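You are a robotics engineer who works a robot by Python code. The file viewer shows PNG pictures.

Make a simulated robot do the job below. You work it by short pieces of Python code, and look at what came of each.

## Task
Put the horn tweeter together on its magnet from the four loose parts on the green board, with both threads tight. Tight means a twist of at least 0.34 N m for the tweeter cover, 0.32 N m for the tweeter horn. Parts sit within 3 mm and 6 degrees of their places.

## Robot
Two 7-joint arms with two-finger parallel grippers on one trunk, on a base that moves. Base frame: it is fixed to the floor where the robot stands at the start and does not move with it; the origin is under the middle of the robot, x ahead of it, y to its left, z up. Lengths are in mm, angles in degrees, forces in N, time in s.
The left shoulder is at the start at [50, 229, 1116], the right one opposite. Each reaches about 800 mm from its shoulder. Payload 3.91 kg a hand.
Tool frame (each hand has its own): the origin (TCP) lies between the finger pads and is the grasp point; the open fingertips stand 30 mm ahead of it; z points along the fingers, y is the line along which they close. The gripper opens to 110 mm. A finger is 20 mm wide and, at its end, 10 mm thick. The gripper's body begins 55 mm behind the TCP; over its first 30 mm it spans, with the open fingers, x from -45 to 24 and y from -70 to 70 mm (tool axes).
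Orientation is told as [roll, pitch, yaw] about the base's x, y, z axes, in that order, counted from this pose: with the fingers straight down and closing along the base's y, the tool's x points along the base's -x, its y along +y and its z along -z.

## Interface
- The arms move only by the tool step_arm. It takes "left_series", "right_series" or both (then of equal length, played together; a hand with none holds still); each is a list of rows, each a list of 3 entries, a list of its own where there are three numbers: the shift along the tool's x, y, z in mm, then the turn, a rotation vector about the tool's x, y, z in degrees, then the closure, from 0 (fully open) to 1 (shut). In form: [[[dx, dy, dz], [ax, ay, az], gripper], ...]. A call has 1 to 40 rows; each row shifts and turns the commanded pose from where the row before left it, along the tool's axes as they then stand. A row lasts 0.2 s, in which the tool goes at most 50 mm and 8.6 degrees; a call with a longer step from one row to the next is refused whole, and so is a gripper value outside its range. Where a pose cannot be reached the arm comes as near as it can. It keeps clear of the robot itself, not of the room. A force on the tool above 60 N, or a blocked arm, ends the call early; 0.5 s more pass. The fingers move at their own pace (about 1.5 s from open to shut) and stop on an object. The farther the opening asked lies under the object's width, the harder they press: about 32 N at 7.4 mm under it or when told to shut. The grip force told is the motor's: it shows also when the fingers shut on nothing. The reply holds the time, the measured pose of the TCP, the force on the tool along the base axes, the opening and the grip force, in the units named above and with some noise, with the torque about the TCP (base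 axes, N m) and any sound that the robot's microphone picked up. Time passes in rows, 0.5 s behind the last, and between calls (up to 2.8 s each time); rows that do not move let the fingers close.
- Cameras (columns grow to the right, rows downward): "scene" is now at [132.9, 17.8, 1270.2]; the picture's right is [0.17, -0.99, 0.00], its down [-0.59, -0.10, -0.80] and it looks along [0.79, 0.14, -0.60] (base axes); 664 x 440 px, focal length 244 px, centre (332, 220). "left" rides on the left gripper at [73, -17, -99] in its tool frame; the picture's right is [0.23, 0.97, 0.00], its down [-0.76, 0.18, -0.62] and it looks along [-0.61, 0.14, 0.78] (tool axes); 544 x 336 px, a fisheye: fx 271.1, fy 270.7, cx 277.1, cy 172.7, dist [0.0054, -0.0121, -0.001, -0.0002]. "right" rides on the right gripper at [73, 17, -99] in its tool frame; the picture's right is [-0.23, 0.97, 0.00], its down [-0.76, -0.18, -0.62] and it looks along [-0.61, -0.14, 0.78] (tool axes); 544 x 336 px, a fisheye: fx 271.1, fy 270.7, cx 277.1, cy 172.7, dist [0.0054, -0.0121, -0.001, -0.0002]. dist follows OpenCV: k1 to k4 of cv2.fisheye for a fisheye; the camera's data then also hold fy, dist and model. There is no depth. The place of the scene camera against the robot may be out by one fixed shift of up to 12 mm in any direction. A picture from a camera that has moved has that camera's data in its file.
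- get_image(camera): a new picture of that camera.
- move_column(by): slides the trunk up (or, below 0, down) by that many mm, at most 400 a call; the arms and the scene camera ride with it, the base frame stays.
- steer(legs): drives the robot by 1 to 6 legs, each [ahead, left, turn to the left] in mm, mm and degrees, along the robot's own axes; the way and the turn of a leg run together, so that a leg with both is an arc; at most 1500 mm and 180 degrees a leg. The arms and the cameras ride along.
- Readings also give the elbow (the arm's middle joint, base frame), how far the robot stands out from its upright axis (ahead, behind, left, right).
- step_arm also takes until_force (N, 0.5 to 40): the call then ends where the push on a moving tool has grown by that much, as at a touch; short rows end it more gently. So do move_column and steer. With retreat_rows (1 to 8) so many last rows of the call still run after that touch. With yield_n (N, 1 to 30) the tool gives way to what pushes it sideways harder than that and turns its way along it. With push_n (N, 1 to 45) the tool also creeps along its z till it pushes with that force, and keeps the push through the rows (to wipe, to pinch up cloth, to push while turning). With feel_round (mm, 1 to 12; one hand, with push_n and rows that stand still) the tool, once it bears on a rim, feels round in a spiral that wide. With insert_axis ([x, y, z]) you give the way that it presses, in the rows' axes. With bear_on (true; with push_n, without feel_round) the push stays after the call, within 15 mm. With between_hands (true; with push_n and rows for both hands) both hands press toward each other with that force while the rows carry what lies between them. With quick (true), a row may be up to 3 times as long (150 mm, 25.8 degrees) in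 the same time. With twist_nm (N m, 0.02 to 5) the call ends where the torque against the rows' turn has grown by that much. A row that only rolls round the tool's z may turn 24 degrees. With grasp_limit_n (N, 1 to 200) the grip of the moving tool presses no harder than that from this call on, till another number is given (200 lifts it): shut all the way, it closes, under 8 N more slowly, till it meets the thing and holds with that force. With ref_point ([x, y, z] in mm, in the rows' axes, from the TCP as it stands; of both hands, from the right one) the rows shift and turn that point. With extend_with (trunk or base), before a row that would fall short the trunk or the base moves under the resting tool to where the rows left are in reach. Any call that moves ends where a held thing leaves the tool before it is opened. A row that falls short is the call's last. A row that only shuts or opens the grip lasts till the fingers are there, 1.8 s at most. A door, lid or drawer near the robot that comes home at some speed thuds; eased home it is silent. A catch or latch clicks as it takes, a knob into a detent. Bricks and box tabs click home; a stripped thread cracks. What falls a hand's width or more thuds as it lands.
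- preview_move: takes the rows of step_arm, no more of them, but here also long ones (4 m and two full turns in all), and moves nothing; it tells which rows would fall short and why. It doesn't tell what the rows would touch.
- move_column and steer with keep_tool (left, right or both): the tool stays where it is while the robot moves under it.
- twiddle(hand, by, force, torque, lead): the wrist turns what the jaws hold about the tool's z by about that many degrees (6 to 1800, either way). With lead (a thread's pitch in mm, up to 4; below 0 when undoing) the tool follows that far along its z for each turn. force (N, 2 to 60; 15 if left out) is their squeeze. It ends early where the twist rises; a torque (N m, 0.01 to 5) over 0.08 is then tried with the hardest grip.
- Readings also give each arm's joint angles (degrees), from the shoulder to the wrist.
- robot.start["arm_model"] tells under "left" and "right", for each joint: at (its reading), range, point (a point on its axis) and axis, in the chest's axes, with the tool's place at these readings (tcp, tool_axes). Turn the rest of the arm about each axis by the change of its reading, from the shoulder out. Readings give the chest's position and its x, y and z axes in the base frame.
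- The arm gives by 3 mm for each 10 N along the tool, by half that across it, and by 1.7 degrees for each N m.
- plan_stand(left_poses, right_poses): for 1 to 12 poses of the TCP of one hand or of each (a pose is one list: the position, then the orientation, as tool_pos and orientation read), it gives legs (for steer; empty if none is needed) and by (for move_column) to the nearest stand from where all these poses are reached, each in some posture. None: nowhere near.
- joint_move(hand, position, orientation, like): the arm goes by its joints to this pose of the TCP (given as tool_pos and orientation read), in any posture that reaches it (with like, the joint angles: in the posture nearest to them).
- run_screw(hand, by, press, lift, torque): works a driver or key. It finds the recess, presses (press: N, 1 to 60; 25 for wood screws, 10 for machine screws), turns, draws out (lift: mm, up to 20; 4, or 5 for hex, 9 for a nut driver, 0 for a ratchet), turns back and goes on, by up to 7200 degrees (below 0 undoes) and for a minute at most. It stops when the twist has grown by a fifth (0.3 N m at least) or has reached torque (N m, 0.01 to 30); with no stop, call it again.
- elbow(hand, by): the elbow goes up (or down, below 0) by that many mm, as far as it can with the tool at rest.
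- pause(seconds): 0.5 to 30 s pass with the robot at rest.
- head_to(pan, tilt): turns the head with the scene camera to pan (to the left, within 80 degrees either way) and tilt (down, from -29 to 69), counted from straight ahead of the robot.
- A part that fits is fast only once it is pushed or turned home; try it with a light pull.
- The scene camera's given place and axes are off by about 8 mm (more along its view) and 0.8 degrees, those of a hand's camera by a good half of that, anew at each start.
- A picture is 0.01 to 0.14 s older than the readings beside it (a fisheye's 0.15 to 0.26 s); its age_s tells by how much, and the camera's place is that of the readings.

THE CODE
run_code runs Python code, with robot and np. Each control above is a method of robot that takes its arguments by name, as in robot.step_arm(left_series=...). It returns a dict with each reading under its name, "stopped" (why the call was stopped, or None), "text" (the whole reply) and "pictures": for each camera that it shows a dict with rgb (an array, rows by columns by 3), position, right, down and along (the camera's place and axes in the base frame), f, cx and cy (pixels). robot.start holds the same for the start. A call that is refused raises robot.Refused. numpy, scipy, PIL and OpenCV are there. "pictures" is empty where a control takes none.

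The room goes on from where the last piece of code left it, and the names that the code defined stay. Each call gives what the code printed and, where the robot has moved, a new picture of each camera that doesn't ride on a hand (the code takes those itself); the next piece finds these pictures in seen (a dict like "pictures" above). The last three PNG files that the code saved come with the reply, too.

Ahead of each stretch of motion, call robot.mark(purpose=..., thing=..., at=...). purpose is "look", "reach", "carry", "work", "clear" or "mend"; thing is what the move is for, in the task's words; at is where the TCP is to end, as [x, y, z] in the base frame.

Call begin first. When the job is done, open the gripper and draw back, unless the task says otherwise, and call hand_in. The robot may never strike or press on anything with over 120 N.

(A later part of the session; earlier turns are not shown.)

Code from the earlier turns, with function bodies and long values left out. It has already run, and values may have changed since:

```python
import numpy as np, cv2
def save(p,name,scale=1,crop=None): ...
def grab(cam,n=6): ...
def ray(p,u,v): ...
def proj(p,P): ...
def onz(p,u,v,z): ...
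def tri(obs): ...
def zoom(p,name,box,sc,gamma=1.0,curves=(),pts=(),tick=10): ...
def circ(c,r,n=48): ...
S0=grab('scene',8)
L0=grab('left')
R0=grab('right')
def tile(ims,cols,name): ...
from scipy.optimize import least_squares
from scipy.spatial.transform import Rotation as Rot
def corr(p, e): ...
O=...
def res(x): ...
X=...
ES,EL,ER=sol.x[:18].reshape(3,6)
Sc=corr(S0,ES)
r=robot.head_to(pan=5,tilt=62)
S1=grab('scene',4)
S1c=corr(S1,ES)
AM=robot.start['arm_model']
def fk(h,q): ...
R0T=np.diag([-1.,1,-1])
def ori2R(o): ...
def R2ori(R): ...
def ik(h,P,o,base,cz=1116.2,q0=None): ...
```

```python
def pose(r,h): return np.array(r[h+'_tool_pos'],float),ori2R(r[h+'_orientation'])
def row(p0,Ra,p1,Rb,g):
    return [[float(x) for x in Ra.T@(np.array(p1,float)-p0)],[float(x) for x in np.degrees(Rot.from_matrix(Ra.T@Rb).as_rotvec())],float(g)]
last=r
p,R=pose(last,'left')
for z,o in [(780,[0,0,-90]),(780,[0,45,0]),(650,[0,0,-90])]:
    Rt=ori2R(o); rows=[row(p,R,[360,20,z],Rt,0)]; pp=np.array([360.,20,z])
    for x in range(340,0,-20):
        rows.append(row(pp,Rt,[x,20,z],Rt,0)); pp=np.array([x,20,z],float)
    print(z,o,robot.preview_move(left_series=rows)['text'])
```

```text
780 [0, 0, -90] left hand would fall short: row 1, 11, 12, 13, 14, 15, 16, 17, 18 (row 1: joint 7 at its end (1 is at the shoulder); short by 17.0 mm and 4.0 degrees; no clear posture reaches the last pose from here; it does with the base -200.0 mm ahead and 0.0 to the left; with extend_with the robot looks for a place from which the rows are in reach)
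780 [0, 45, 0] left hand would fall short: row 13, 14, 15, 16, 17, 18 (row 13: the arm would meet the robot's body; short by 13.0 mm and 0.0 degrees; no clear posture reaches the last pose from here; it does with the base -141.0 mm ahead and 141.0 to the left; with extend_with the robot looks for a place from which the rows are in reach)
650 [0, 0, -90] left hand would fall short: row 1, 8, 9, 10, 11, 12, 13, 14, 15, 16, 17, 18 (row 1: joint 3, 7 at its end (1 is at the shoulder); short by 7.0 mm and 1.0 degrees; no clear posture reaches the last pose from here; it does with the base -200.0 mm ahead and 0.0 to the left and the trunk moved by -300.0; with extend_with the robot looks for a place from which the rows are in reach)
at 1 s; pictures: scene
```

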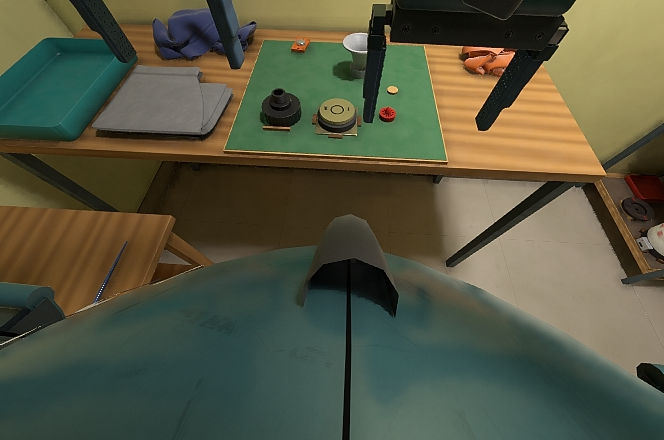

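```python
robot.mark(purpose='reach',thing='tweeter diaphragm (drive up to the green board)',at=[712,116,1112])
a,l=Rot.from_euler('z',7.5,degrees=True).apply([304,28,0])[:2]
r=robot.steer(legs=[[float(a),float(l),-15]]); last=r; print(r['text'])
def snap(cam='left',n=6):
    p=grab(cam,n)
    if cam!='scene': p['tp'],p['tR']=pose(last,cam); p['w']=last[cam+'_grip_width']
    return p
S2=snap('scene',8); L1=snap(); R1=snap('right')
print({k:v for k,v in L1.items() if k!='rgb'})
zoom(S2,'s.png',(160,50,480,290),4,0.8,tick=20)
zoom(L1,'l.png',(0,0,544,336),2,0.8,tick=50)
zoom(R1,'r.png',(0,0,544,336),2,0.8,tick=50)
```

```text
t: 3.6
left_tool_pos: [707.8, 114.7, 1112.2]
left_orientation: [0.0, 0.0, -14.8]
left_force: [0.9, 0.8, 0.1]
left_ft_torque: [-0.02, -0.02, -0.01]
left_grip_width: 109.9
left_grasp_force: 0.1
left_joint angles: [101.0, 45.7, -66.7, 112.1, -69.5, 115.2, -107.4]
left_elbow: [676.3, 384.5, 1168.6]
right_tool_pos: [613.1, -133.0, 1079.3]
right_orientation: [0.0, -0.1, -14.9]
right_force: [0.6, 0.3, 0.1]
right_ft_torque: [0.03, -0.01, -0.04]
right_grip_width: 110.1
right_grasp_force: 0.0
right_joint angles: [92.3, 25.5, -62.1, 114.2, -75.2, 115.2, -87.4]
right_elbow: [535.5, -392.2, 1138.2]
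trunk travel left (down, up): [-336.0, 167.0]
robot x, y, heading: [300.4, 31.3, -14.6]
stands out: [417.0, 295.0, 506.0, 413.0]
chest position: [299.5, 27.7, 1116.7]
chest axes: [[0.9668, -0.2557, -0.0004], [0.2557, 0.9668, -0.0001], [0.0004, 0.0, 1.0]]
head pan, tilt: [5.1, 62.1]
{'position': array([ 632.6,  117.5, 1211.3]), 'right': array([0.03, 1.  , 0.  ]), 'down': array([ 0.78, -0.02,  0.62]), 'along': array([ 0.62, -0.02, -0.78]), 'f': 271.1, 'cx': 277.1, 'cy': 172.7, 'fy': 270.7, 'dist': array([ 0.01, -0.01, -0.  , -0.  ]), 'model': 'fisheye', 'age_s': 0.179, 'tp': array([ 707.8,  114.7, 1112.2]), 'tR': array([[-0.97,  0.26,  0.  ],
       [ 0.26,  0.97,  0.  ],
       [ 0.  ,  0.  , -1.  ]]), 'w': 109.9}
at 4 s; pictures: scene, s.png, l.png, r.png
```

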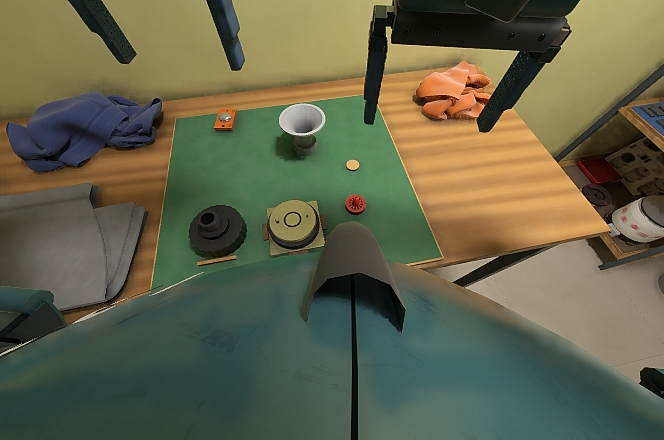

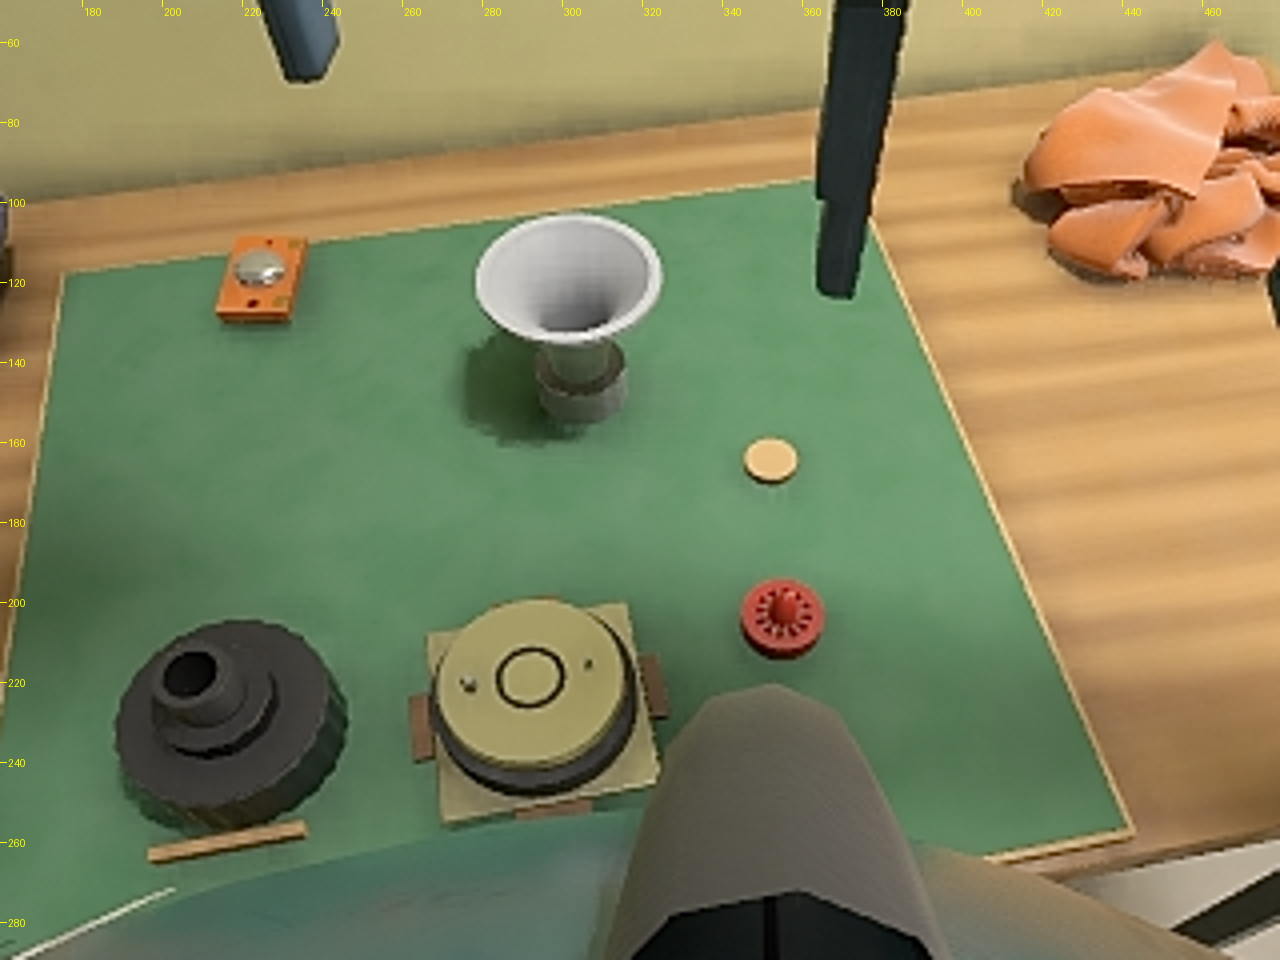

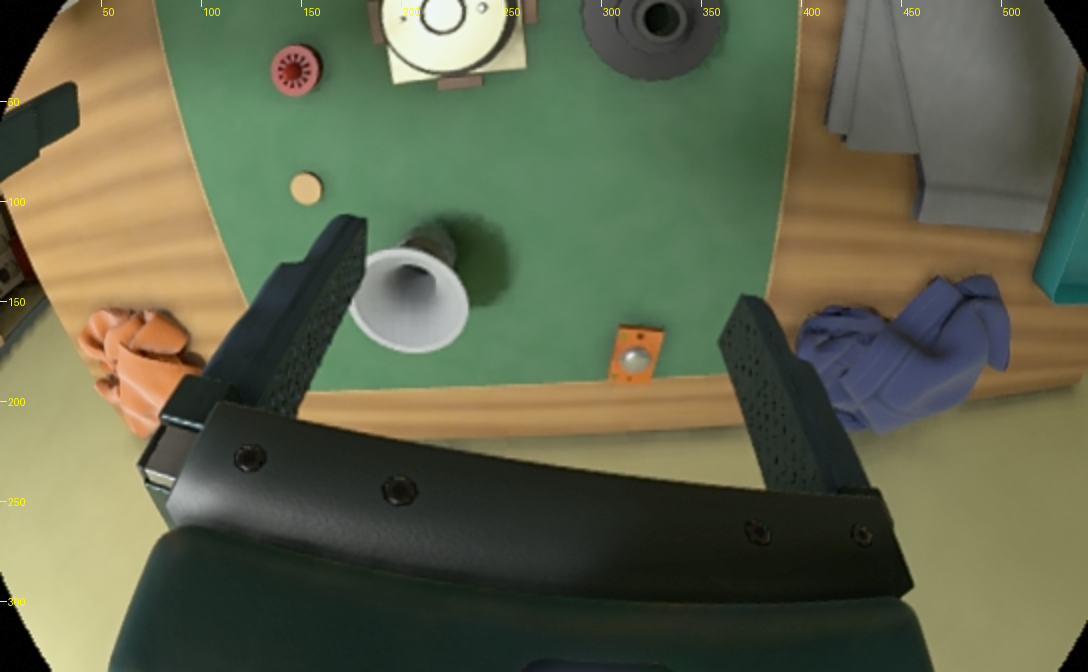

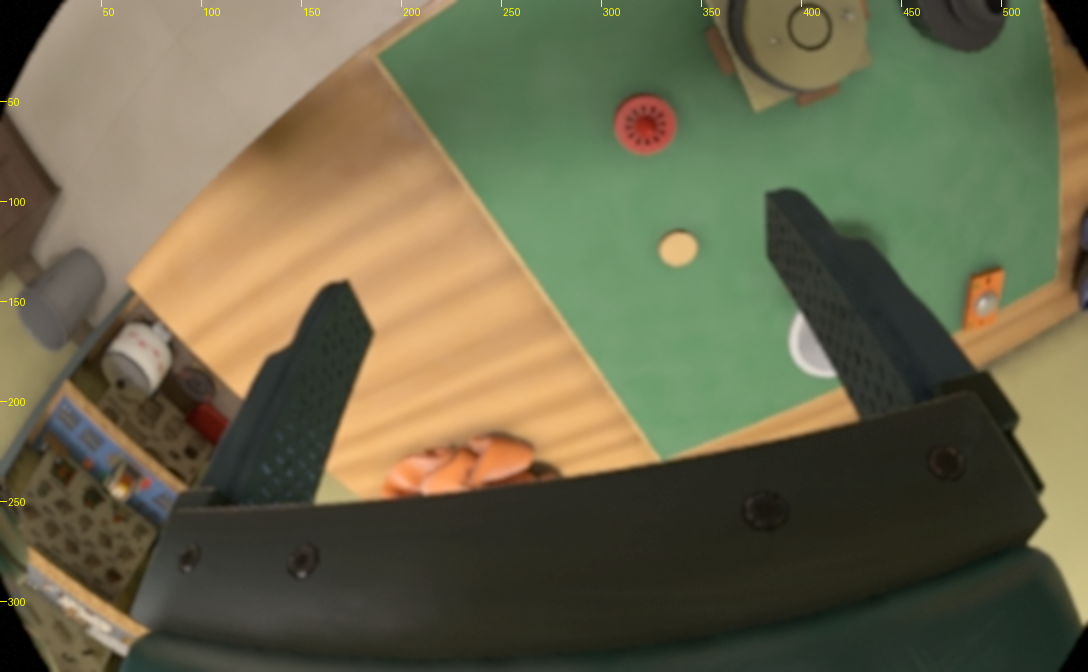

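```python
a=zoom(S2,None,(205,98,245,138),12,0.9,tick=5); b=zoom(L1,None,(298,157,338,197),12,0.9,tick=5); c=zoom(R1,None,(472,129,512,169),12,0.9,tick=5)
d=zoom(S2,None,(335,184,375,224),12,0.9,tick=5); e=zoom(L1,None,(128,15,168,55),12,0.9,tick=5); f=zoom(R1,None,(303,42,343,82),12,0.9,tick=5)
tile([a,b,c,d,e,f],3,'s.png')
a=zoom(S2,None,(255,190,335,260),8,0.9); b=zoom(L1,None,(183,0,273,60),8,1.3); c=zoom(R1,None,(350,0,440,60),8,0.9); d=zoom(L1,None,(282,0,372,60),8,0.7)
tile([a,b,c,d],2,'l.png')
a=zoom(S2,None,(180,195,260,270),8,0.6); b=zoom(S2,None,(262,95,342,170),8,0.8); c=zoom(L1,None,(170,105,250,180),8,0.8); d=zoom(S1,None,(250,80,330,140),8,0.6)
tile([a,b,c,d],2,'r.png')
```

```text
at 4 s; pictures: s.png, l.png, r.png
```

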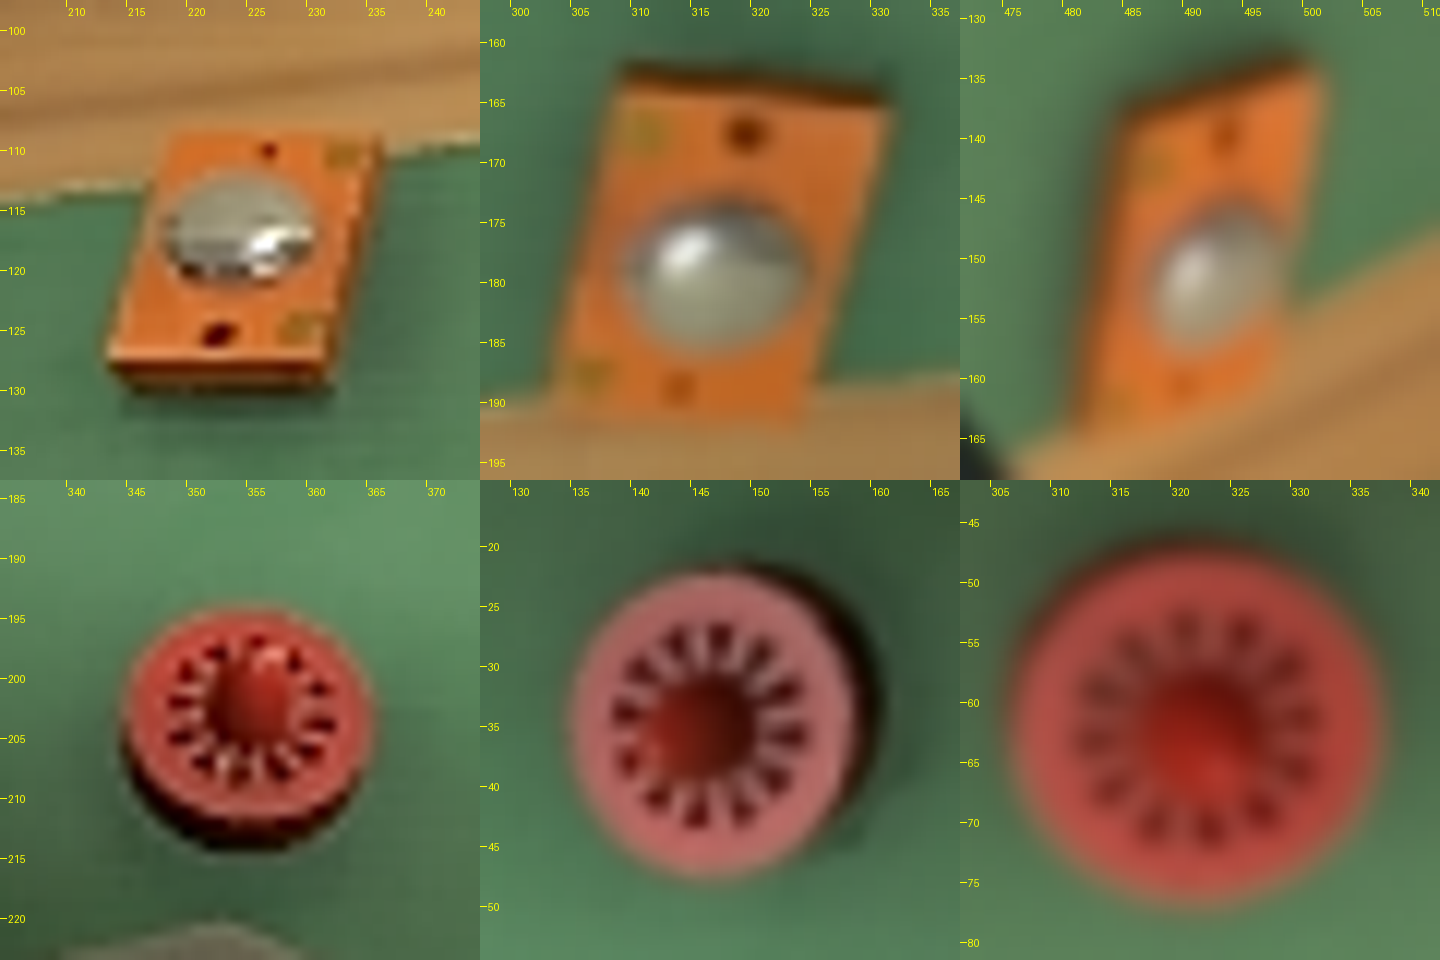

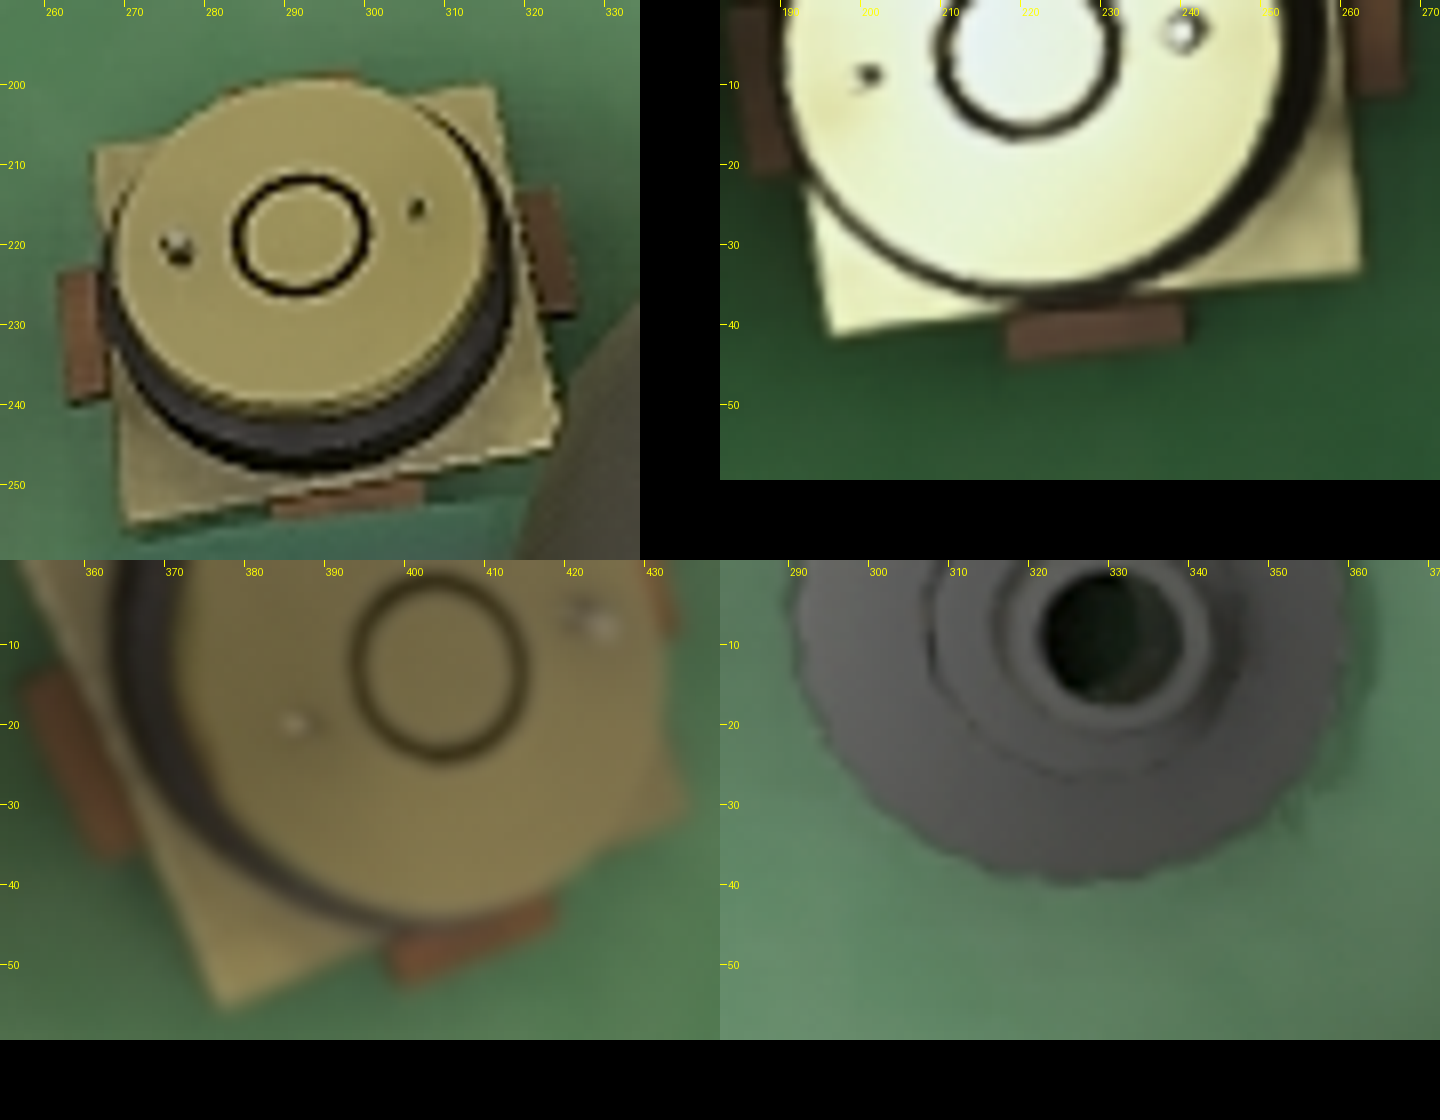

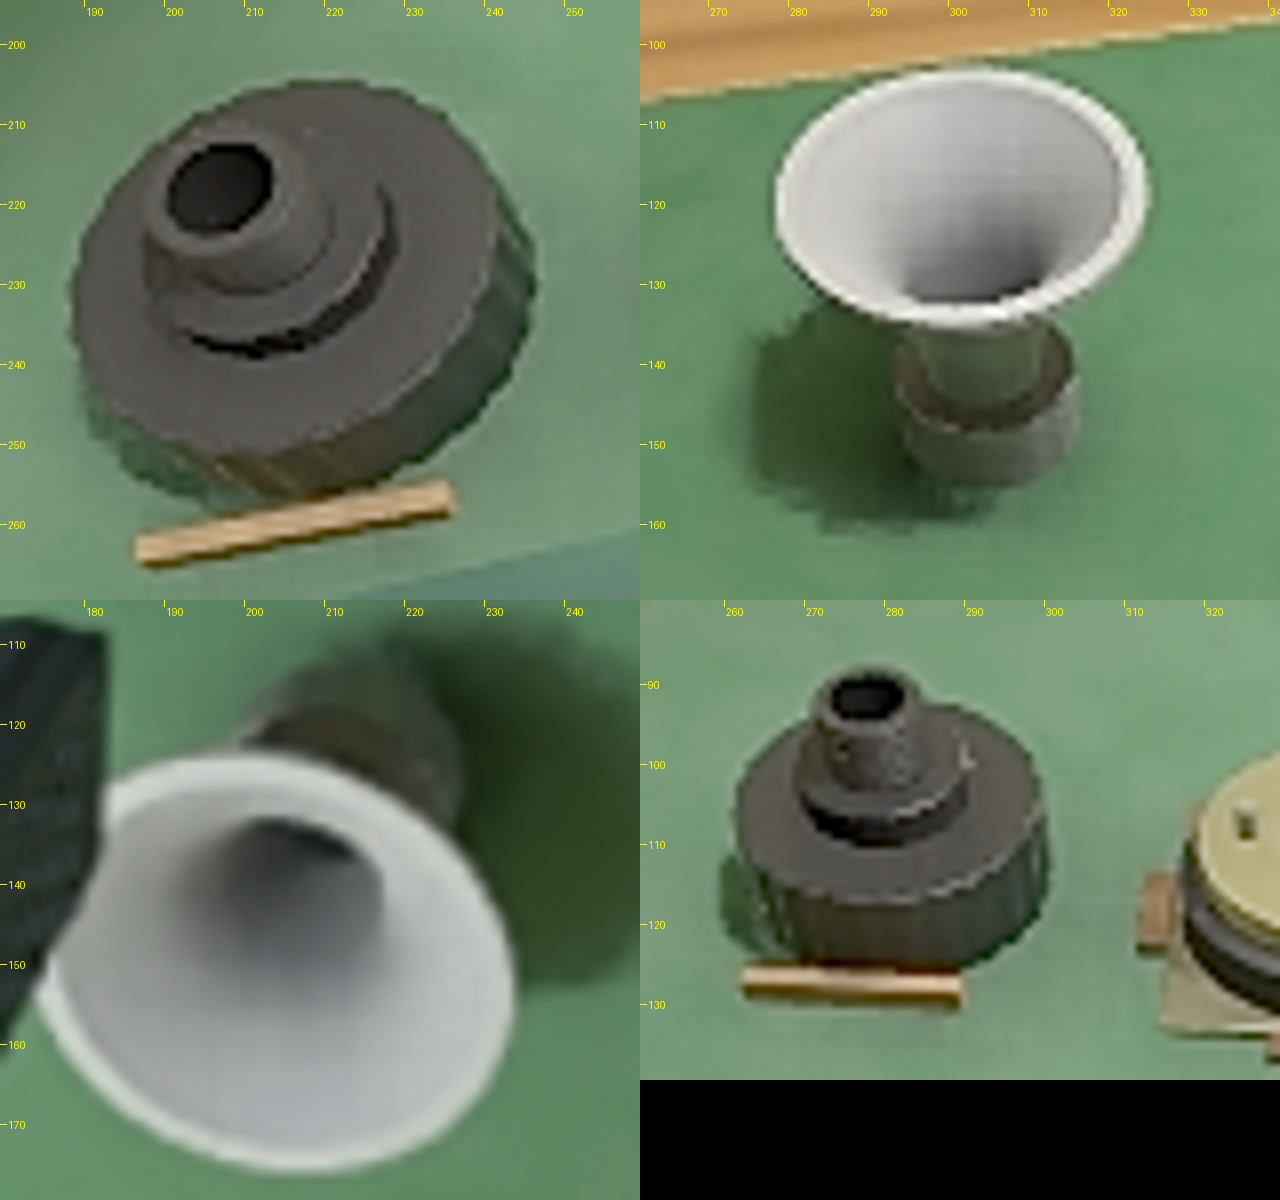

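```python
PIC=dict(S0=S0,L0=L0,R0=R0,S1=S1,S2=S2,L1=L1,R1=R1)
OBS={k:[(['S0','L0','R0'][i],u,v) for i,u,v in o] for k,o in O.items() if k not in('plug',)}
def add(pic,**kw):
    for k,(u,v) in kw.items():
        OBS[k]=[o for o in OBS.get(k,[]) if o[0]!=pic]+[(pic,u,v)]
add('S2',mag=(292.1,218.8),pfl=(266,208),pfr=(316.2,200),pnl=(270.3,254.8),pnr=(325.3,245),covertop=(206.9,217.9),plug=(355.2,202.8),dbig=(222.6,125.4),dsm=(226.8,110.1),dnl=(213.2,127.5),dnr=(231.5,127.5),dfl=(218.5,108.3),dfr=(235.5,108.5),horn=(301.7,118.2),bigpin=(276.8,220.4),smallpin=(306.5,215.2),batl=(196.3,263),batr=(235.8,256.2))
add('L1',mag=(220.9,5.6),pfl=(262.6,33.4),pfr=(196.2,41.6),covertop=(330.6,9.2),plug=(146.8,34.9),dbig=(319.7,167.6),dsm=(314.1,188.7),dnl=(332,165.7),dnr=(308.7,163.2),dfl=(324.4,192.3),dfr=(303,191),horn=(203.4,151.2),bigpin=(240.6,3.4),smallpin=(200.6,8.9))
add('R1',mag=(404.4,12.9),pfl=(435.8,30.5),pfr=(377.3,56.3),plug=(322,62.2),dbig=(493.8,139.7),dsm=(490.2,160.5),dnl=(502.5,133.3))
add('S1',covertop=(277.9,91.5))
LEVEL=[['nl','nr'],['pnl','pnr','pfl','pfr'],['bigpin','smallpin'],['batl','batr'],['dbig','dsm','dnl','dnr','dfl','dfr']]
def ba(verbose=True,extra=None):
    global E,X,CP
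    names=[k for k in OBS if len(OBS[k])>=2]; pics=sorted({o[0] for k in names for o in OBS[k]}); ci={'S':0,'L':1,'R':2}
    npi=len(pics)
    x0=np.concatenate([np.zeros(18+6*npi)]+[tri([(PIC[i],u,v) for i,u,v in OBS[k]])[0] for k in names])
    def un(x):
        E=x[:18].reshape(3,6); D=x[18:18+6*npi].reshape(-1,6)
        return E,D,{n:corr(PIC[n],E[ci[n[0]]]+D[j]) for j,n in enumerate(pics)},dict(zip(names,x[18+6*npi:].reshape(-1,3)))
    def res(x):
        E,D,cs,X=un(x); r=[]
        for k in names:
            for i,u,v in OBS[k]: r+=list((proj(cs[i],X[k])[0]-[u,v])/0.4)
        r+=list(E[0]/[7,7,10,.5,.5,.5])+list((E[1:]/[3,3,3,.3,.3,.3]).ravel())
        for j,n in enumerate(pics): r+=list(D[j]/([1.5,1.5,1.5,.2,.2,.2] if n in('S0','L0','R0','S1') else [.4,.4,.4,.08,.08,.08]))
        for g in LEVEL:
            g=[k for k in g if k in X]; r+=[(X[k][2]-X[g[0]][2])/.3 for k in g[1:]]
        if extra: r+=list(extra(E,X))
        return np.array(r)
    s=least_squares(res,x0,loss='soft_l1',f_scale=2); E,D,CP,X=un(s.x)
    C=np.sqrt(np.diag(np.linalg.inv(s.jac.T@s.jac)))
    if verbose:
        print('cost',s.cost); print(E); print('sd',C[6:12])
        for j,k in enumerate(names): print(k,X[k],'sd',C[18+6*npi+3*j:][:3],'res',max(np.abs(proj(CP[i],X[k])[0]-[u,v]).max() for i,u,v in OBS[k]).round(2))
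ba()
d=X['dsm']-X['dbig']; print(np.linalg.norm(d),np.degrees(np.arctan2(d[1],d[0])))
print(np.linalg.norm(X['dnl']-X['dnr']),np.linalg.norm(X['dnl']-X['dfl']))
```

```text
cost 21.311500474554528
[[  3.75 -13.08   2.31  -0.17  -0.06  -0.51]
 [  1.17  -1.72  -9.63   0.02  -0.08   0.05]
 [  1.57   0.32   4.85  -0.17  -0.03   0.08]]
sd [2.53 2.43 3.33 0.23 0.23 0.19]
mag [641.04  41.29 824.85] sd [2.68 2.5  3.77] res 0.22
bigpin [640.32  69.39 827.65] sd [2.73 2.56 3.76] res 0.38
smallpin [642.11  13.06 827.68] sd [2.68 2.46 3.76] res 0.27
nl [518.37 304.2  787.32] sd [3.25 3.67 4.32] res 0.25
nr [ 536.22 -230.59  787.32] sd [3.04 2.93 4.32] res 0.11
pnl [586.88  91.48 794.58] sd [2.74 2.66 3.86] res 0.12
pnr [590.15 -13.84 794.59] sd [2.68 2.46 3.87] res 0.43
covertop [649.38 186.09 855.53] sd [2.82 2.9  3.7 ] res 0.28
batl [590.75 225.32 799.15] sd [3.03 3.12 3.83] res 0.15
batr [593.23 154.4  799.16] sd [2.95 2.84 3.83] res 0.34
pfl [691.24  95.67 794.63] sd [2.9  2.74 3.87] res 0.44
pfr [695.85  -9.98 794.53] sd [2.83 2.49 3.87] res 0.54
plug [670.04 -89.67 800.72] sd [2.78 2.4  4.37] res 0.29
dbig [946.22 192.19 801.81] sd [4.88 3.51 5.  ] res 0.19
dsm [1001.54  184.06  801.8 ] sd [5.38 3.54 5.01] res 0.22
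dnl [941.41 216.26 801.84] sd [4.88 3.66 5.01] res 0.47
dnr [934.73 170.24 801.82] sd [4.78 3.35 5.01] res 0.07
dfl [1012.24  206.52  801.81] sd [5.56 3.7  5.01] res 0.18
dfr [1005.96  161.59  801.81] sd [5.47 3.42 5.01] res 0.3
horn [852.61  -3.7  873.57] sd [3.87 2.66 4.4 ] res 0.26
55.91794698012955 -8.365124737266987
46.49914385970876 71.49618857475004
at 4 s; pictures: none, as the robot has not moved
```

```python
def toolcam(p):
    q=dict(p); q['position']=p['tR'].T@(p['position']-p['tp'])
    for k in('right','down','along'): q[k]=p['tR'].T@p[k]
    return q
TC=toolcam(L1); print(TC['position'],TC['right'],TC['down'],TC['along'])
def seg(a,b,n=12): return np.linspace(np.array(a,float),np.array(b,float),n)
def fingers(w):
    return np.concatenate([np.concatenate([seg([10,s*w/2,30],[-10,s*w/2,30]),seg([10,s*w/2,30],[10,s*w/2,-20]),seg([-10,s*w/2,30],[-10,s*w/2,-20]),seg([10,s*w/2,30],[10,s*(w/2+10),30],4)]) for s in(1,-1)])
ims=[]
for e in (np.zeros(6),E[1]):
    c=corr(TC,e)
    ims+=[zoom(c,None,(130,95,200,175),8,0.5,curves=[fingers(110)]),zoom(c,None,(345,135,415,215),8,0.5,curves=[fingers(110)])]
tile(ims,2,'s.png')
```

```text
[ 73.42 -16.5  -99.1 ] [ 0.23  0.97 -0.  ] [-0.76  0.18 -0.62] [-0.61  0.14  0.78]
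at 4 s; pictures: s.png
```

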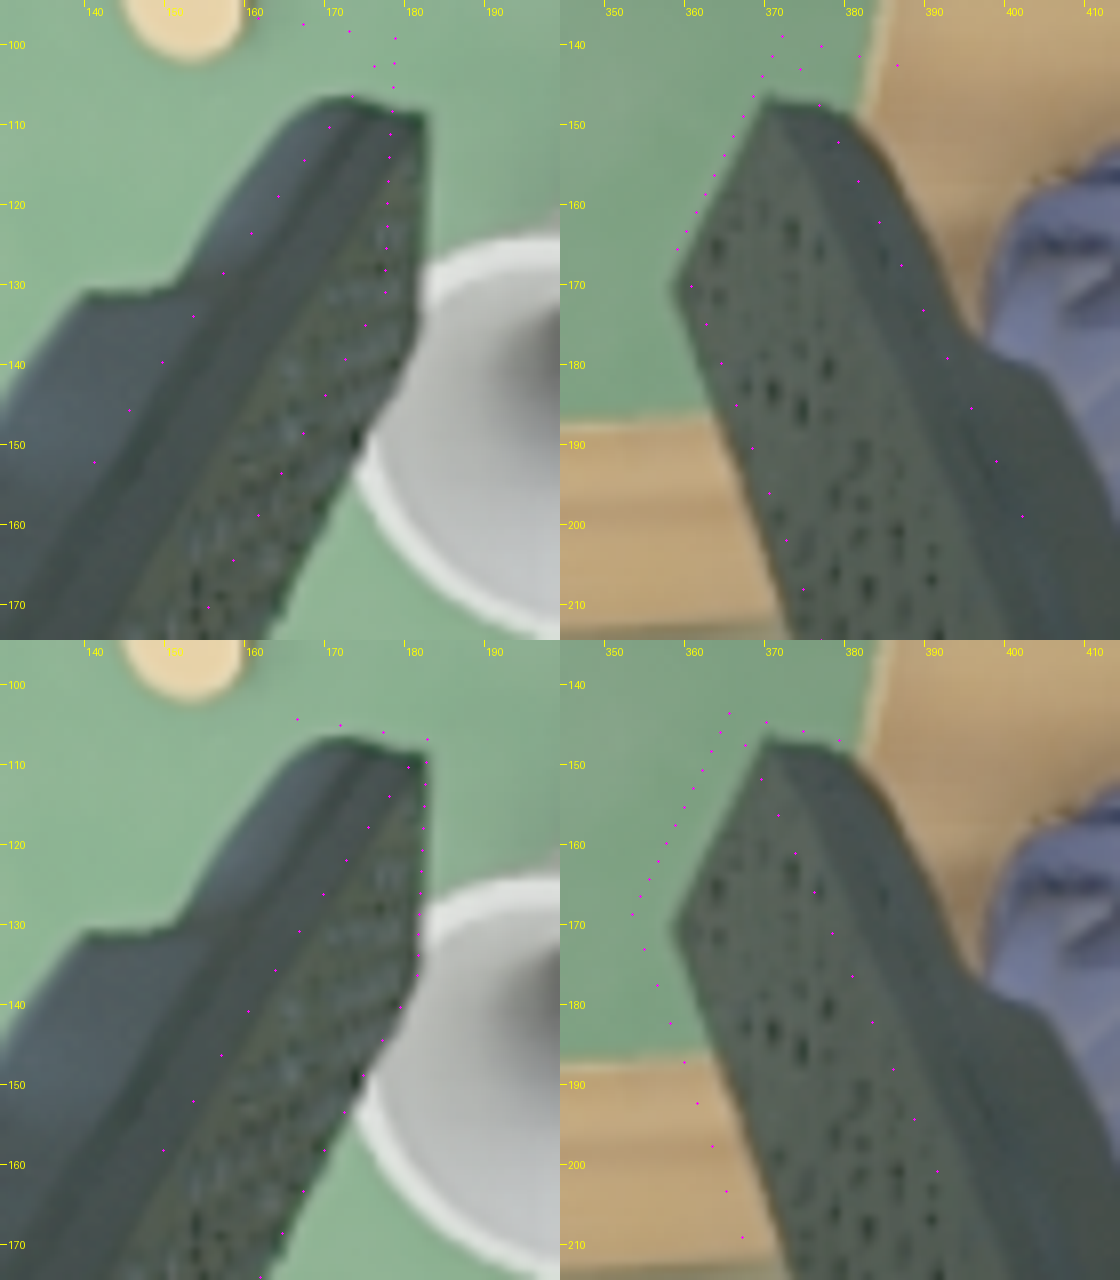

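```python
FING=[([8.8,-54.95,30],(183,108.3)),([-8.8,-54.95,30],(182.1,136)),([8.8,54.95,30],(369.8,146.3)),([-8.8,54.95,30],(358,170))]
def extra(E,X):
    c=corr(TC,E[1]); r=[]
    for P,uv in FING: r+=list((proj(c,P)[0]-uv)/[0.6,1.0])
    return r
ba(extra=extra); print(np.array(extra(E,X)))
def path(h,wps,g0=None,start=None,v=40,w=8,ease=True):
    """wps: list of (pos, ori, g). smooth-ish rows through the waypoints"""
    p,R=start if start is not None else CMD[h]
    rows=[]
    for wp in wps:
        P,o,g=wp[:3]; vv=wp[3] if len(wp)>3 else v
        P=np.array(P,float); Rt=ori2R(o); rv=Rot.from_matrix(R.T@Rt).as_rotvec()
        n=max(1,int(np.ceil(max(np.linalg.norm(P-p)/vv,np.degrees(np.linalg.norm(rv))/w))))
        pa,Ra=p,R
        for i in range(1,n+1):
            s=i/n; pb=p+(P-p)*s; Rb=R@Rot.from_rotvec(rv*s).as_matrix()
            rows.append(row(pa,Ra,pb,Rb,g)); pa,Ra=pb,Rb
        p,R=P,Rt
    return rows
CMD={h:pose(last,h) for h in('left','right')}
G=lambda w:1-w/110.
rows=path('left',[([974,188,900],[0,0,-8.4],G(64)),([974,188,820],[0,0,-8.4],G(64))])
rr=path('right',[([520,-300,1079],[0,0,-15],0)])
print(len(rows),len(rr)); print(robot.preview_move(left_series=rows)['text']); print(robot.preview_move(right_series=rr)['text'])
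print(onz(CP['L1'],318,213,775),onz(CP['S2'],225,95,775))
```

```text
cost 23.41111478205697
[[  4.62 -13.42   6.05  -0.23   0.01  -0.52]
 [ -0.21  -2.76  -5.59   0.07  -0.15   0.02]
 [  1.29   0.11   8.28  -0.14  -0.1    0.04]]
sd [0.72 0.7  0.56 0.23 0.23 0.16]
mag [642.22  39.61 822.01] sd [1.37 1.14 2.41] res 0.22
bigpin [641.53  67.67 824.78] sd [1.36 1.12 2.36] res 0.38
smallpin [643.33  11.42 824.81] sd [1.37 1.19 2.36] res 0.27
nl [519.68 301.95 784.65] sd [2.09 2.23 3.37] res 0.28
nr [ 537.6  -232.07  784.65] sd [2.33 2.32 3.38] res 0.13
pnl [588.13  89.72 791.79] sd [1.5  1.23 2.56] res 0.11
pnr [591.41 -15.45 791.81] sd [1.55 1.31 2.57] res 0.45
covertop [650.66 184.18 852.45] sd [1.26 1.22 2.27] res 0.23
batl [591.97 223.29 796.36] sd [1.83 1.53 2.64] res 0.16
batr [594.46 152.52 796.37] sd [1.79 1.32 2.64] res 0.34
pfl [692.29  93.83 791.85] sd [1.56 1.28 2.57] res 0.46
pfr [696.89 -11.64 791.74] sd [1.58 1.32 2.57] res 0.54
plug [671.16 -91.26 797.8 ] sd [1.64 1.53 3.03] res 0.3
dbig [946.57 189.96 798.92] sd [4.05 2.13 4.29] res 0.21
dsm [1001.71  181.81  798.91] sd [4.6  2.16 4.3 ] res 0.23
dnl [941.77 213.96 798.95] sd [4.04 2.31 4.3 ] res 0.45
dnr [935.11 168.08 798.93] sd [3.97 1.95 4.3 ] res 0.07
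dfl [1012.31  204.2   798.92] sd [4.8  2.35 4.3 ] res 0.18
dfr [1006.08  159.41  798.91] sd [4.73 2.04 4.3 ] res 0.3
horn [853.4   -5.34 870.51] sd [2.76 1.53 3.31] res 0.29
[ 0.23  0.74 -0.25 -0.28 -0.61  0.28  0.54 -0.88]
11 5
every row is in reach
every row is in reach
[1101.24  199.92  775.  ] [1100.79  199.47  775.  ]
at 4 s; pictures: scene
```

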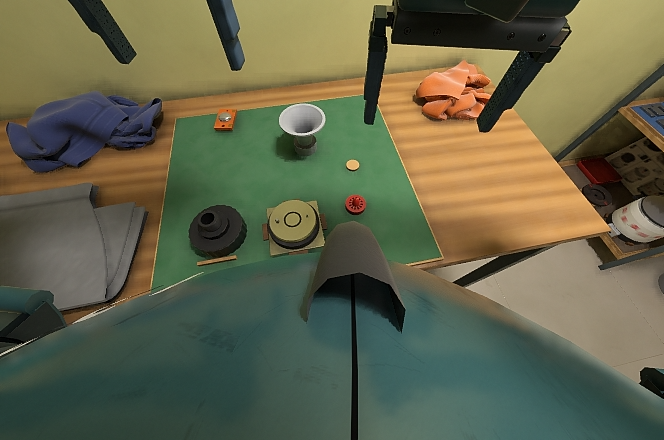

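```python
def smooth(h,wps,g,start=None,v=38,w=7.5,n=None,blend=40):
    """one flowing path through waypoints (pos, ori), corners rounded, eased at both ends"""
    p,R=start if start is not None else pose(last,h)
    Ps=[p]+[np.array(a[0],float) for a in wps]; Os=[R2ori(R)]+[np.array(a[1],float) for a in wps]
    if len(wps[0])>2: Os[0][2]+=360*round((wps[0][2]-Os[0][2])/360)
    k=v/w; Q=np.array([np.concatenate([a,b*k]) for a,b in zip(Ps,Os)])
    pts=[Q[0]]
    for i in range(1,len(Q)-1):
        la=np.linalg.norm(Q[i]-Q[i-1]); lb=np.linalg.norm(Q[i+1]-Q[i]); b=min(blend,la*.5,lb*.5)
        A=Q[i]+(Q[i-1]-Q[i])*b/la; B=Q[i]+(Q[i+1]-Q[i])*b/lb
        pts+=[(1-t)**2*A+2*t*(1-t)*Q[i]+t*t*B for t in np.linspace(0,1,9)]
    pts=np.array(pts+[Q[-1]]); d=np.diff(pts,axis=0)
    s=np.concatenate([[0],np.cumsum(np.maximum(np.linalg.norm(d[:,:3],axis=1),np.linalg.norm(d[:,3:],axis=1))+1e-9)])
    if n is None: n=int(np.ceil(s[-1]/v))+2
    wt=np.minimum(1,np.minimum(np.arange(1,n+1),np.arange(n,0,-1))/2.6); ss=np.cumsum(wt)/wt.sum()*s[-1]
    rows=[]; pa,Ra=p,R
    for x in ss:
        q=np.array([np.interp(x,s,pts[:,j]) for j in range(6)]); Rb=ori2R(q[3:]/k)
        rows.append(row(pa,Ra,q[:3],Rb,g)); pa,Ra=q[:3],Rb
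    return rows
def brief(r,h='left'):
    print('t',r['t'],'stopped',r['stopped'],'| pos',r[h+'_tool_pos'],'ori',r[h+'_orientation'],'F',r[h+'_force'],'T',r[h+'_ft_torque'],'w',r[h+'_grip_width'],'gf',r[h+'_grasp_force'],'q',r[h+'_joint angles'],'chest',r['chest position'])
    known=set(robot.start.keys())
    for l in r['text'].split('\n'):
        if l.split(':')[0] not in known: print('   >>',l)
def do(rows,**kw):
    global last
    last=robot.step_arm(left_series=rows,**kw); brief(last); return last
rows=smooth('left',[([950,186,950],[0,0,-8.4]),([974,186,875],[0,0,-8.4])],G(64))
rr=smooth('right',[([520,-300,1079],[0,0,-15])],0,n=len(rows))
robot.mark(purpose='reach',thing='tweeter diaphragm',at=[974,186,824])
do(rows,right_series=rr)
L2=snap(); S3=snap('scene'); PIC.update(L2=L2,S3=S3)
zoom(L2,'l.png',(190,40,380,200),6,0.8,pts=[proj(corr(L2,E[1]),X[k])[0] for k in('dbig','dsm','dnl','dnr','dfl','dfr')])
```

```text
t 6.5 stopped None | pos [974.0, 186.3, 875.5] ori [0.3, 0.0, -8.4] F [-0.4, 0.1, 0.1] T [-0.01, 0.0, -0.01] w 64.0 gf 0.1 q [86.0, 33.7, -93.4, 49.2, -89.1, 83.6, -158.1] chest [299.2, 29.0, 1116.0]
   >> left joints allow a turn about the tool's z of: [10.0, -330.0]
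   >> right joints allow a turn about the tool's z of: [290.0, -60.0]
at 6 s; pictures: scene, l.png
```

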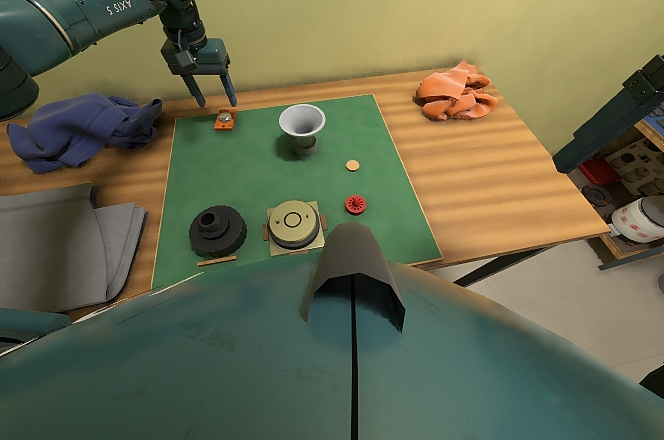

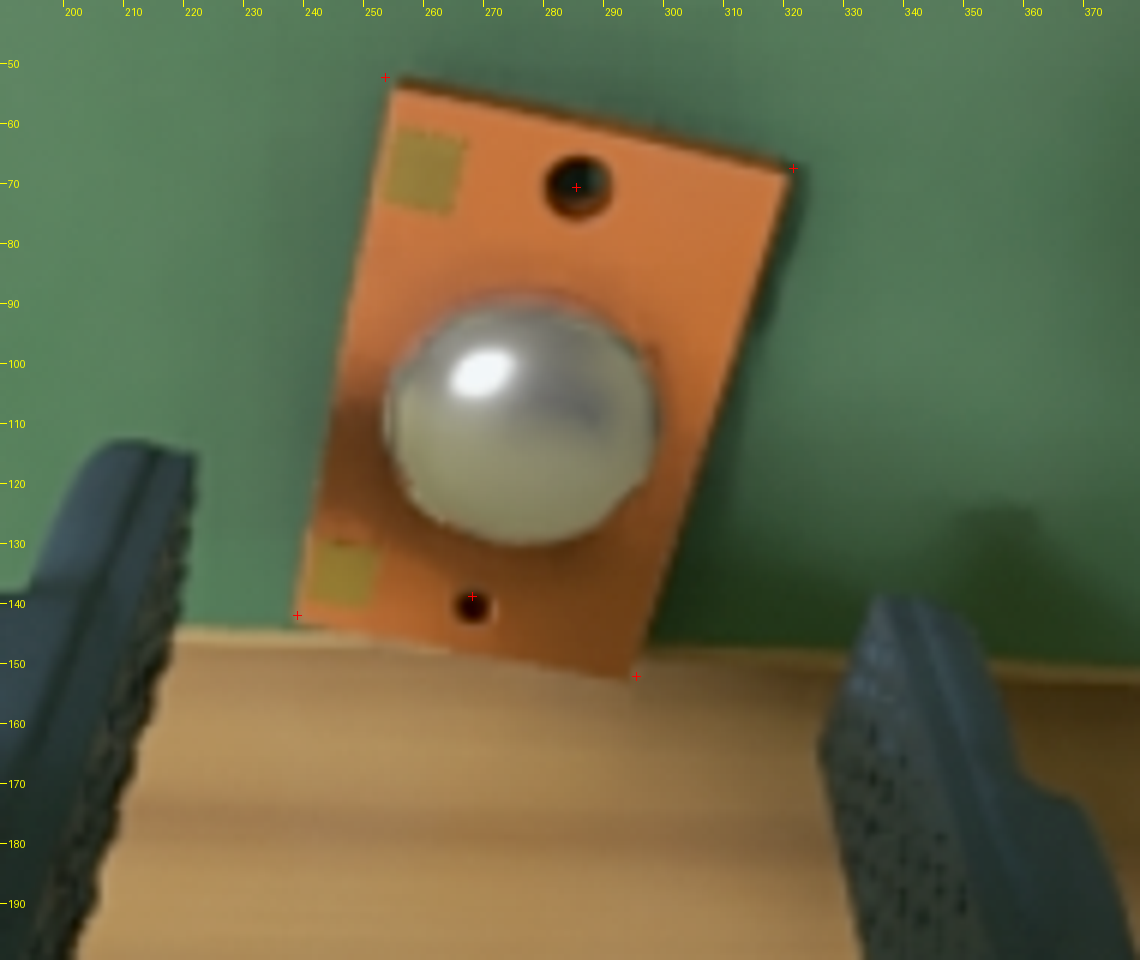

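```python
add('L2',dbig=(285.9,70.7),dsm=(268.4,140.5),dnl=(321.5,68.7),dnr=(254.8,53.9),dfl=(295.3,153),dfr=(238.6,142.7))
FING+=[([8.8,-32,30],(222.3,115)),([8.8,32,30],(335,138.3)),([-8.8,32,30],(325.5,164))]
ba(extra=extra); print(np.array(extra(E,X)))
d=X['dsm']-X['dbig']; print(np.linalg.norm(d),np.degrees(np.arctan2(d[1],d[0])),(X['dsm']+X['dbig'])/2,np.mean([X[k] for k in('dnl','dnr','dfl','dfr')],0))
print(np.linalg.norm(X['dnl']-X['dnr']),np.linalg.norm(X['dfl']-X['dfr']),np.linalg.norm(X['dnl']-X['dfl']))
cv=[seg(X['dnl']-[0,0,t],X['dnr']-[0,0,t],6) for t in(0,4,8,12)]
tile([zoom(CP['S2'],None,(205,115,240,140),16,.8,curves=cv,tick=5),zoom(corr(S3,E[0]),None,(205,115,240,140),16,.8,curves=cv,tick=5),zoom(CP['L1'],None,(302,150,337,175),16,.8,curves=cv,tick=5),zoom(CP['L2'],None,(245,42,280,67),16,.8,curves=cv,tick=5),zoom(CP['S1'],None,(283,33,318,58),16,.8,curves=cv,tick=5),zoom(CP['R1'],None,(475,125,510,150),16,.8,curves=cv,tick=5)],2,'s.png')
```

```text
cost 28.168800067407233
[[  4.57 -13.51   6.49  -0.22   0.01  -0.52]
 [ -0.25  -2.97  -5.13   0.03  -0.14   0.01]
 [  1.42   0.17   8.72  -0.16  -0.1    0.05]]
sd [0.44 0.48 0.5  0.16 0.14 0.15]
mag [642.77  39.57 821.57] sd [0.84 0.84 1.91] res 0.22
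bigpin [642.07  67.64 824.35] sd [0.85 0.83 1.88] res 0.38
smallpin [643.87  11.39 824.37] sd [0.89 0.92 1.88] res 0.27
nl [520.2  302.02 784.13] sd [1.73 1.86 2.77] res 0.28
nr [ 538.14 -232.24  784.13] sd [2.11 2.12 2.77] res 0.13
pnl [588.66  89.71 791.33] sd [1.06 0.98 1.93] res 0.11
pnr [591.93 -15.5  791.35] sd [1.19 1.09 1.95] res 0.45
covertop [651.14 184.16 852.09] sd [0.82 0.88 1.92] res 0.21
batl [592.49 223.32 795.92] sd [1.43 1.26 2.29] res 0.16
batr [594.97 152.53 795.94] sd [1.44 1.06 2.29] res 0.34
pfl [692.88  93.81 791.39] sd [0.9  0.88 1.94] res 0.46
pfr [697.48 -11.7  791.28] sd [0.98 0.96 1.94] res 0.54
plug [671.77 -91.36 797.24] sd [1.1  1.24 2.43] res 0.3
dbig [946.84 190.11 798.37] sd [0.87 0.58 1.81] res 0.46
dsm [1003.24  182.05  798.33] sd [1.28 0.61 1.84] res 0.42
dnl [942.74 213.92 798.39] sd [0.85 0.67 1.82] res 0.5
dnr [936.36 168.68 798.32] sd [0.8  0.56 1.81] res 0.32
dfl [1013.31  204.15  798.37] sd [1.37 0.68 1.85] res 0.25
dfr [1006.98  159.08  798.39] sd [1.32 0.63 1.83] res 0.33
horn [854.    -5.39 870.16] sd [2.19 1.09 2.82] res 0.29
[-0.2   0.69 -0.67 -0.25 -0.12  0.39  0.94 -0.72  1.36  0.82 -0.37  0.17
 -0.87 -1.53]
56.98101503149882 -8.137233537830683 [975.04 186.08 798.35] [974.85 186.46 798.37]
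45.67925035840038 45.51251983600662 71.24601354050866
at 6 s; pictures: s.png
```

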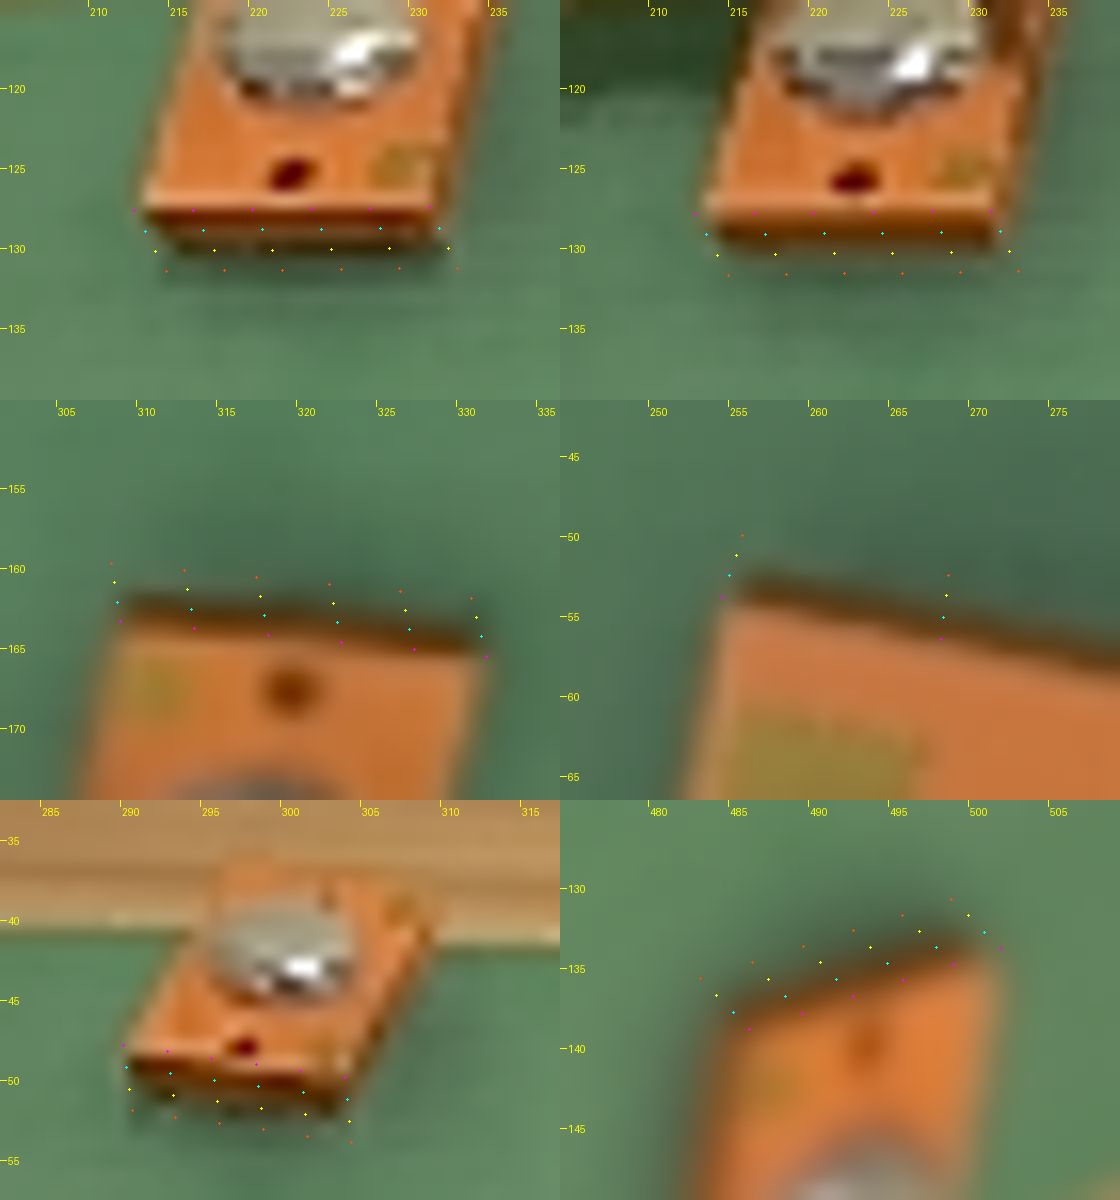

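```python
robot.mark(purpose='reach',thing='tweeter diaphragm',at=[975,186.2,822.5])
do(smooth('left',[([975,186.2,822.3],[0,0,-8.0])],G(56),n=5))
L3=snap(); PIC.update(L3=L3)
zoom(L3,'l.png',(200,70,360,220),7,0.8,pts=[proj(corr(L3,E[1]),X[k])[0] for k in('dbig','dsm','dnl','dnr','dfl','dfr')])
print({k:proj(corr(L3,E[1]),X[k])[0] for k in('dbig','dsm','dnl','dnr','dfl','dfr')})
```

```text
t 7.9 stopped None | pos [974.6, 185.7, 821.6] ori [0.0, 0.1, -8.0] F [0.2, -0.2, 2.2] T [0.09, -0.01, -0.02] w 56.6 gf 0.2 q [80.8, 31.5, -93.6, 44.9, -89.5, 78.4, -159.6] chest [299.0, 29.0, 1116.0]
   >> left joints allow a turn about the tool's z of: [10.0, -330.0]
{'dbig': array([292.17,  97.87]), 'dsm': array([268.28, 181.96]), 'dnl': array([339.57,  95.63]), 'dnr': array([250.49,  74.9 ]), 'dfl': array([301.36, 196.12]), 'dfr': array([231.4 , 183.89])}
at 8 s; pictures: scene, l.png
```

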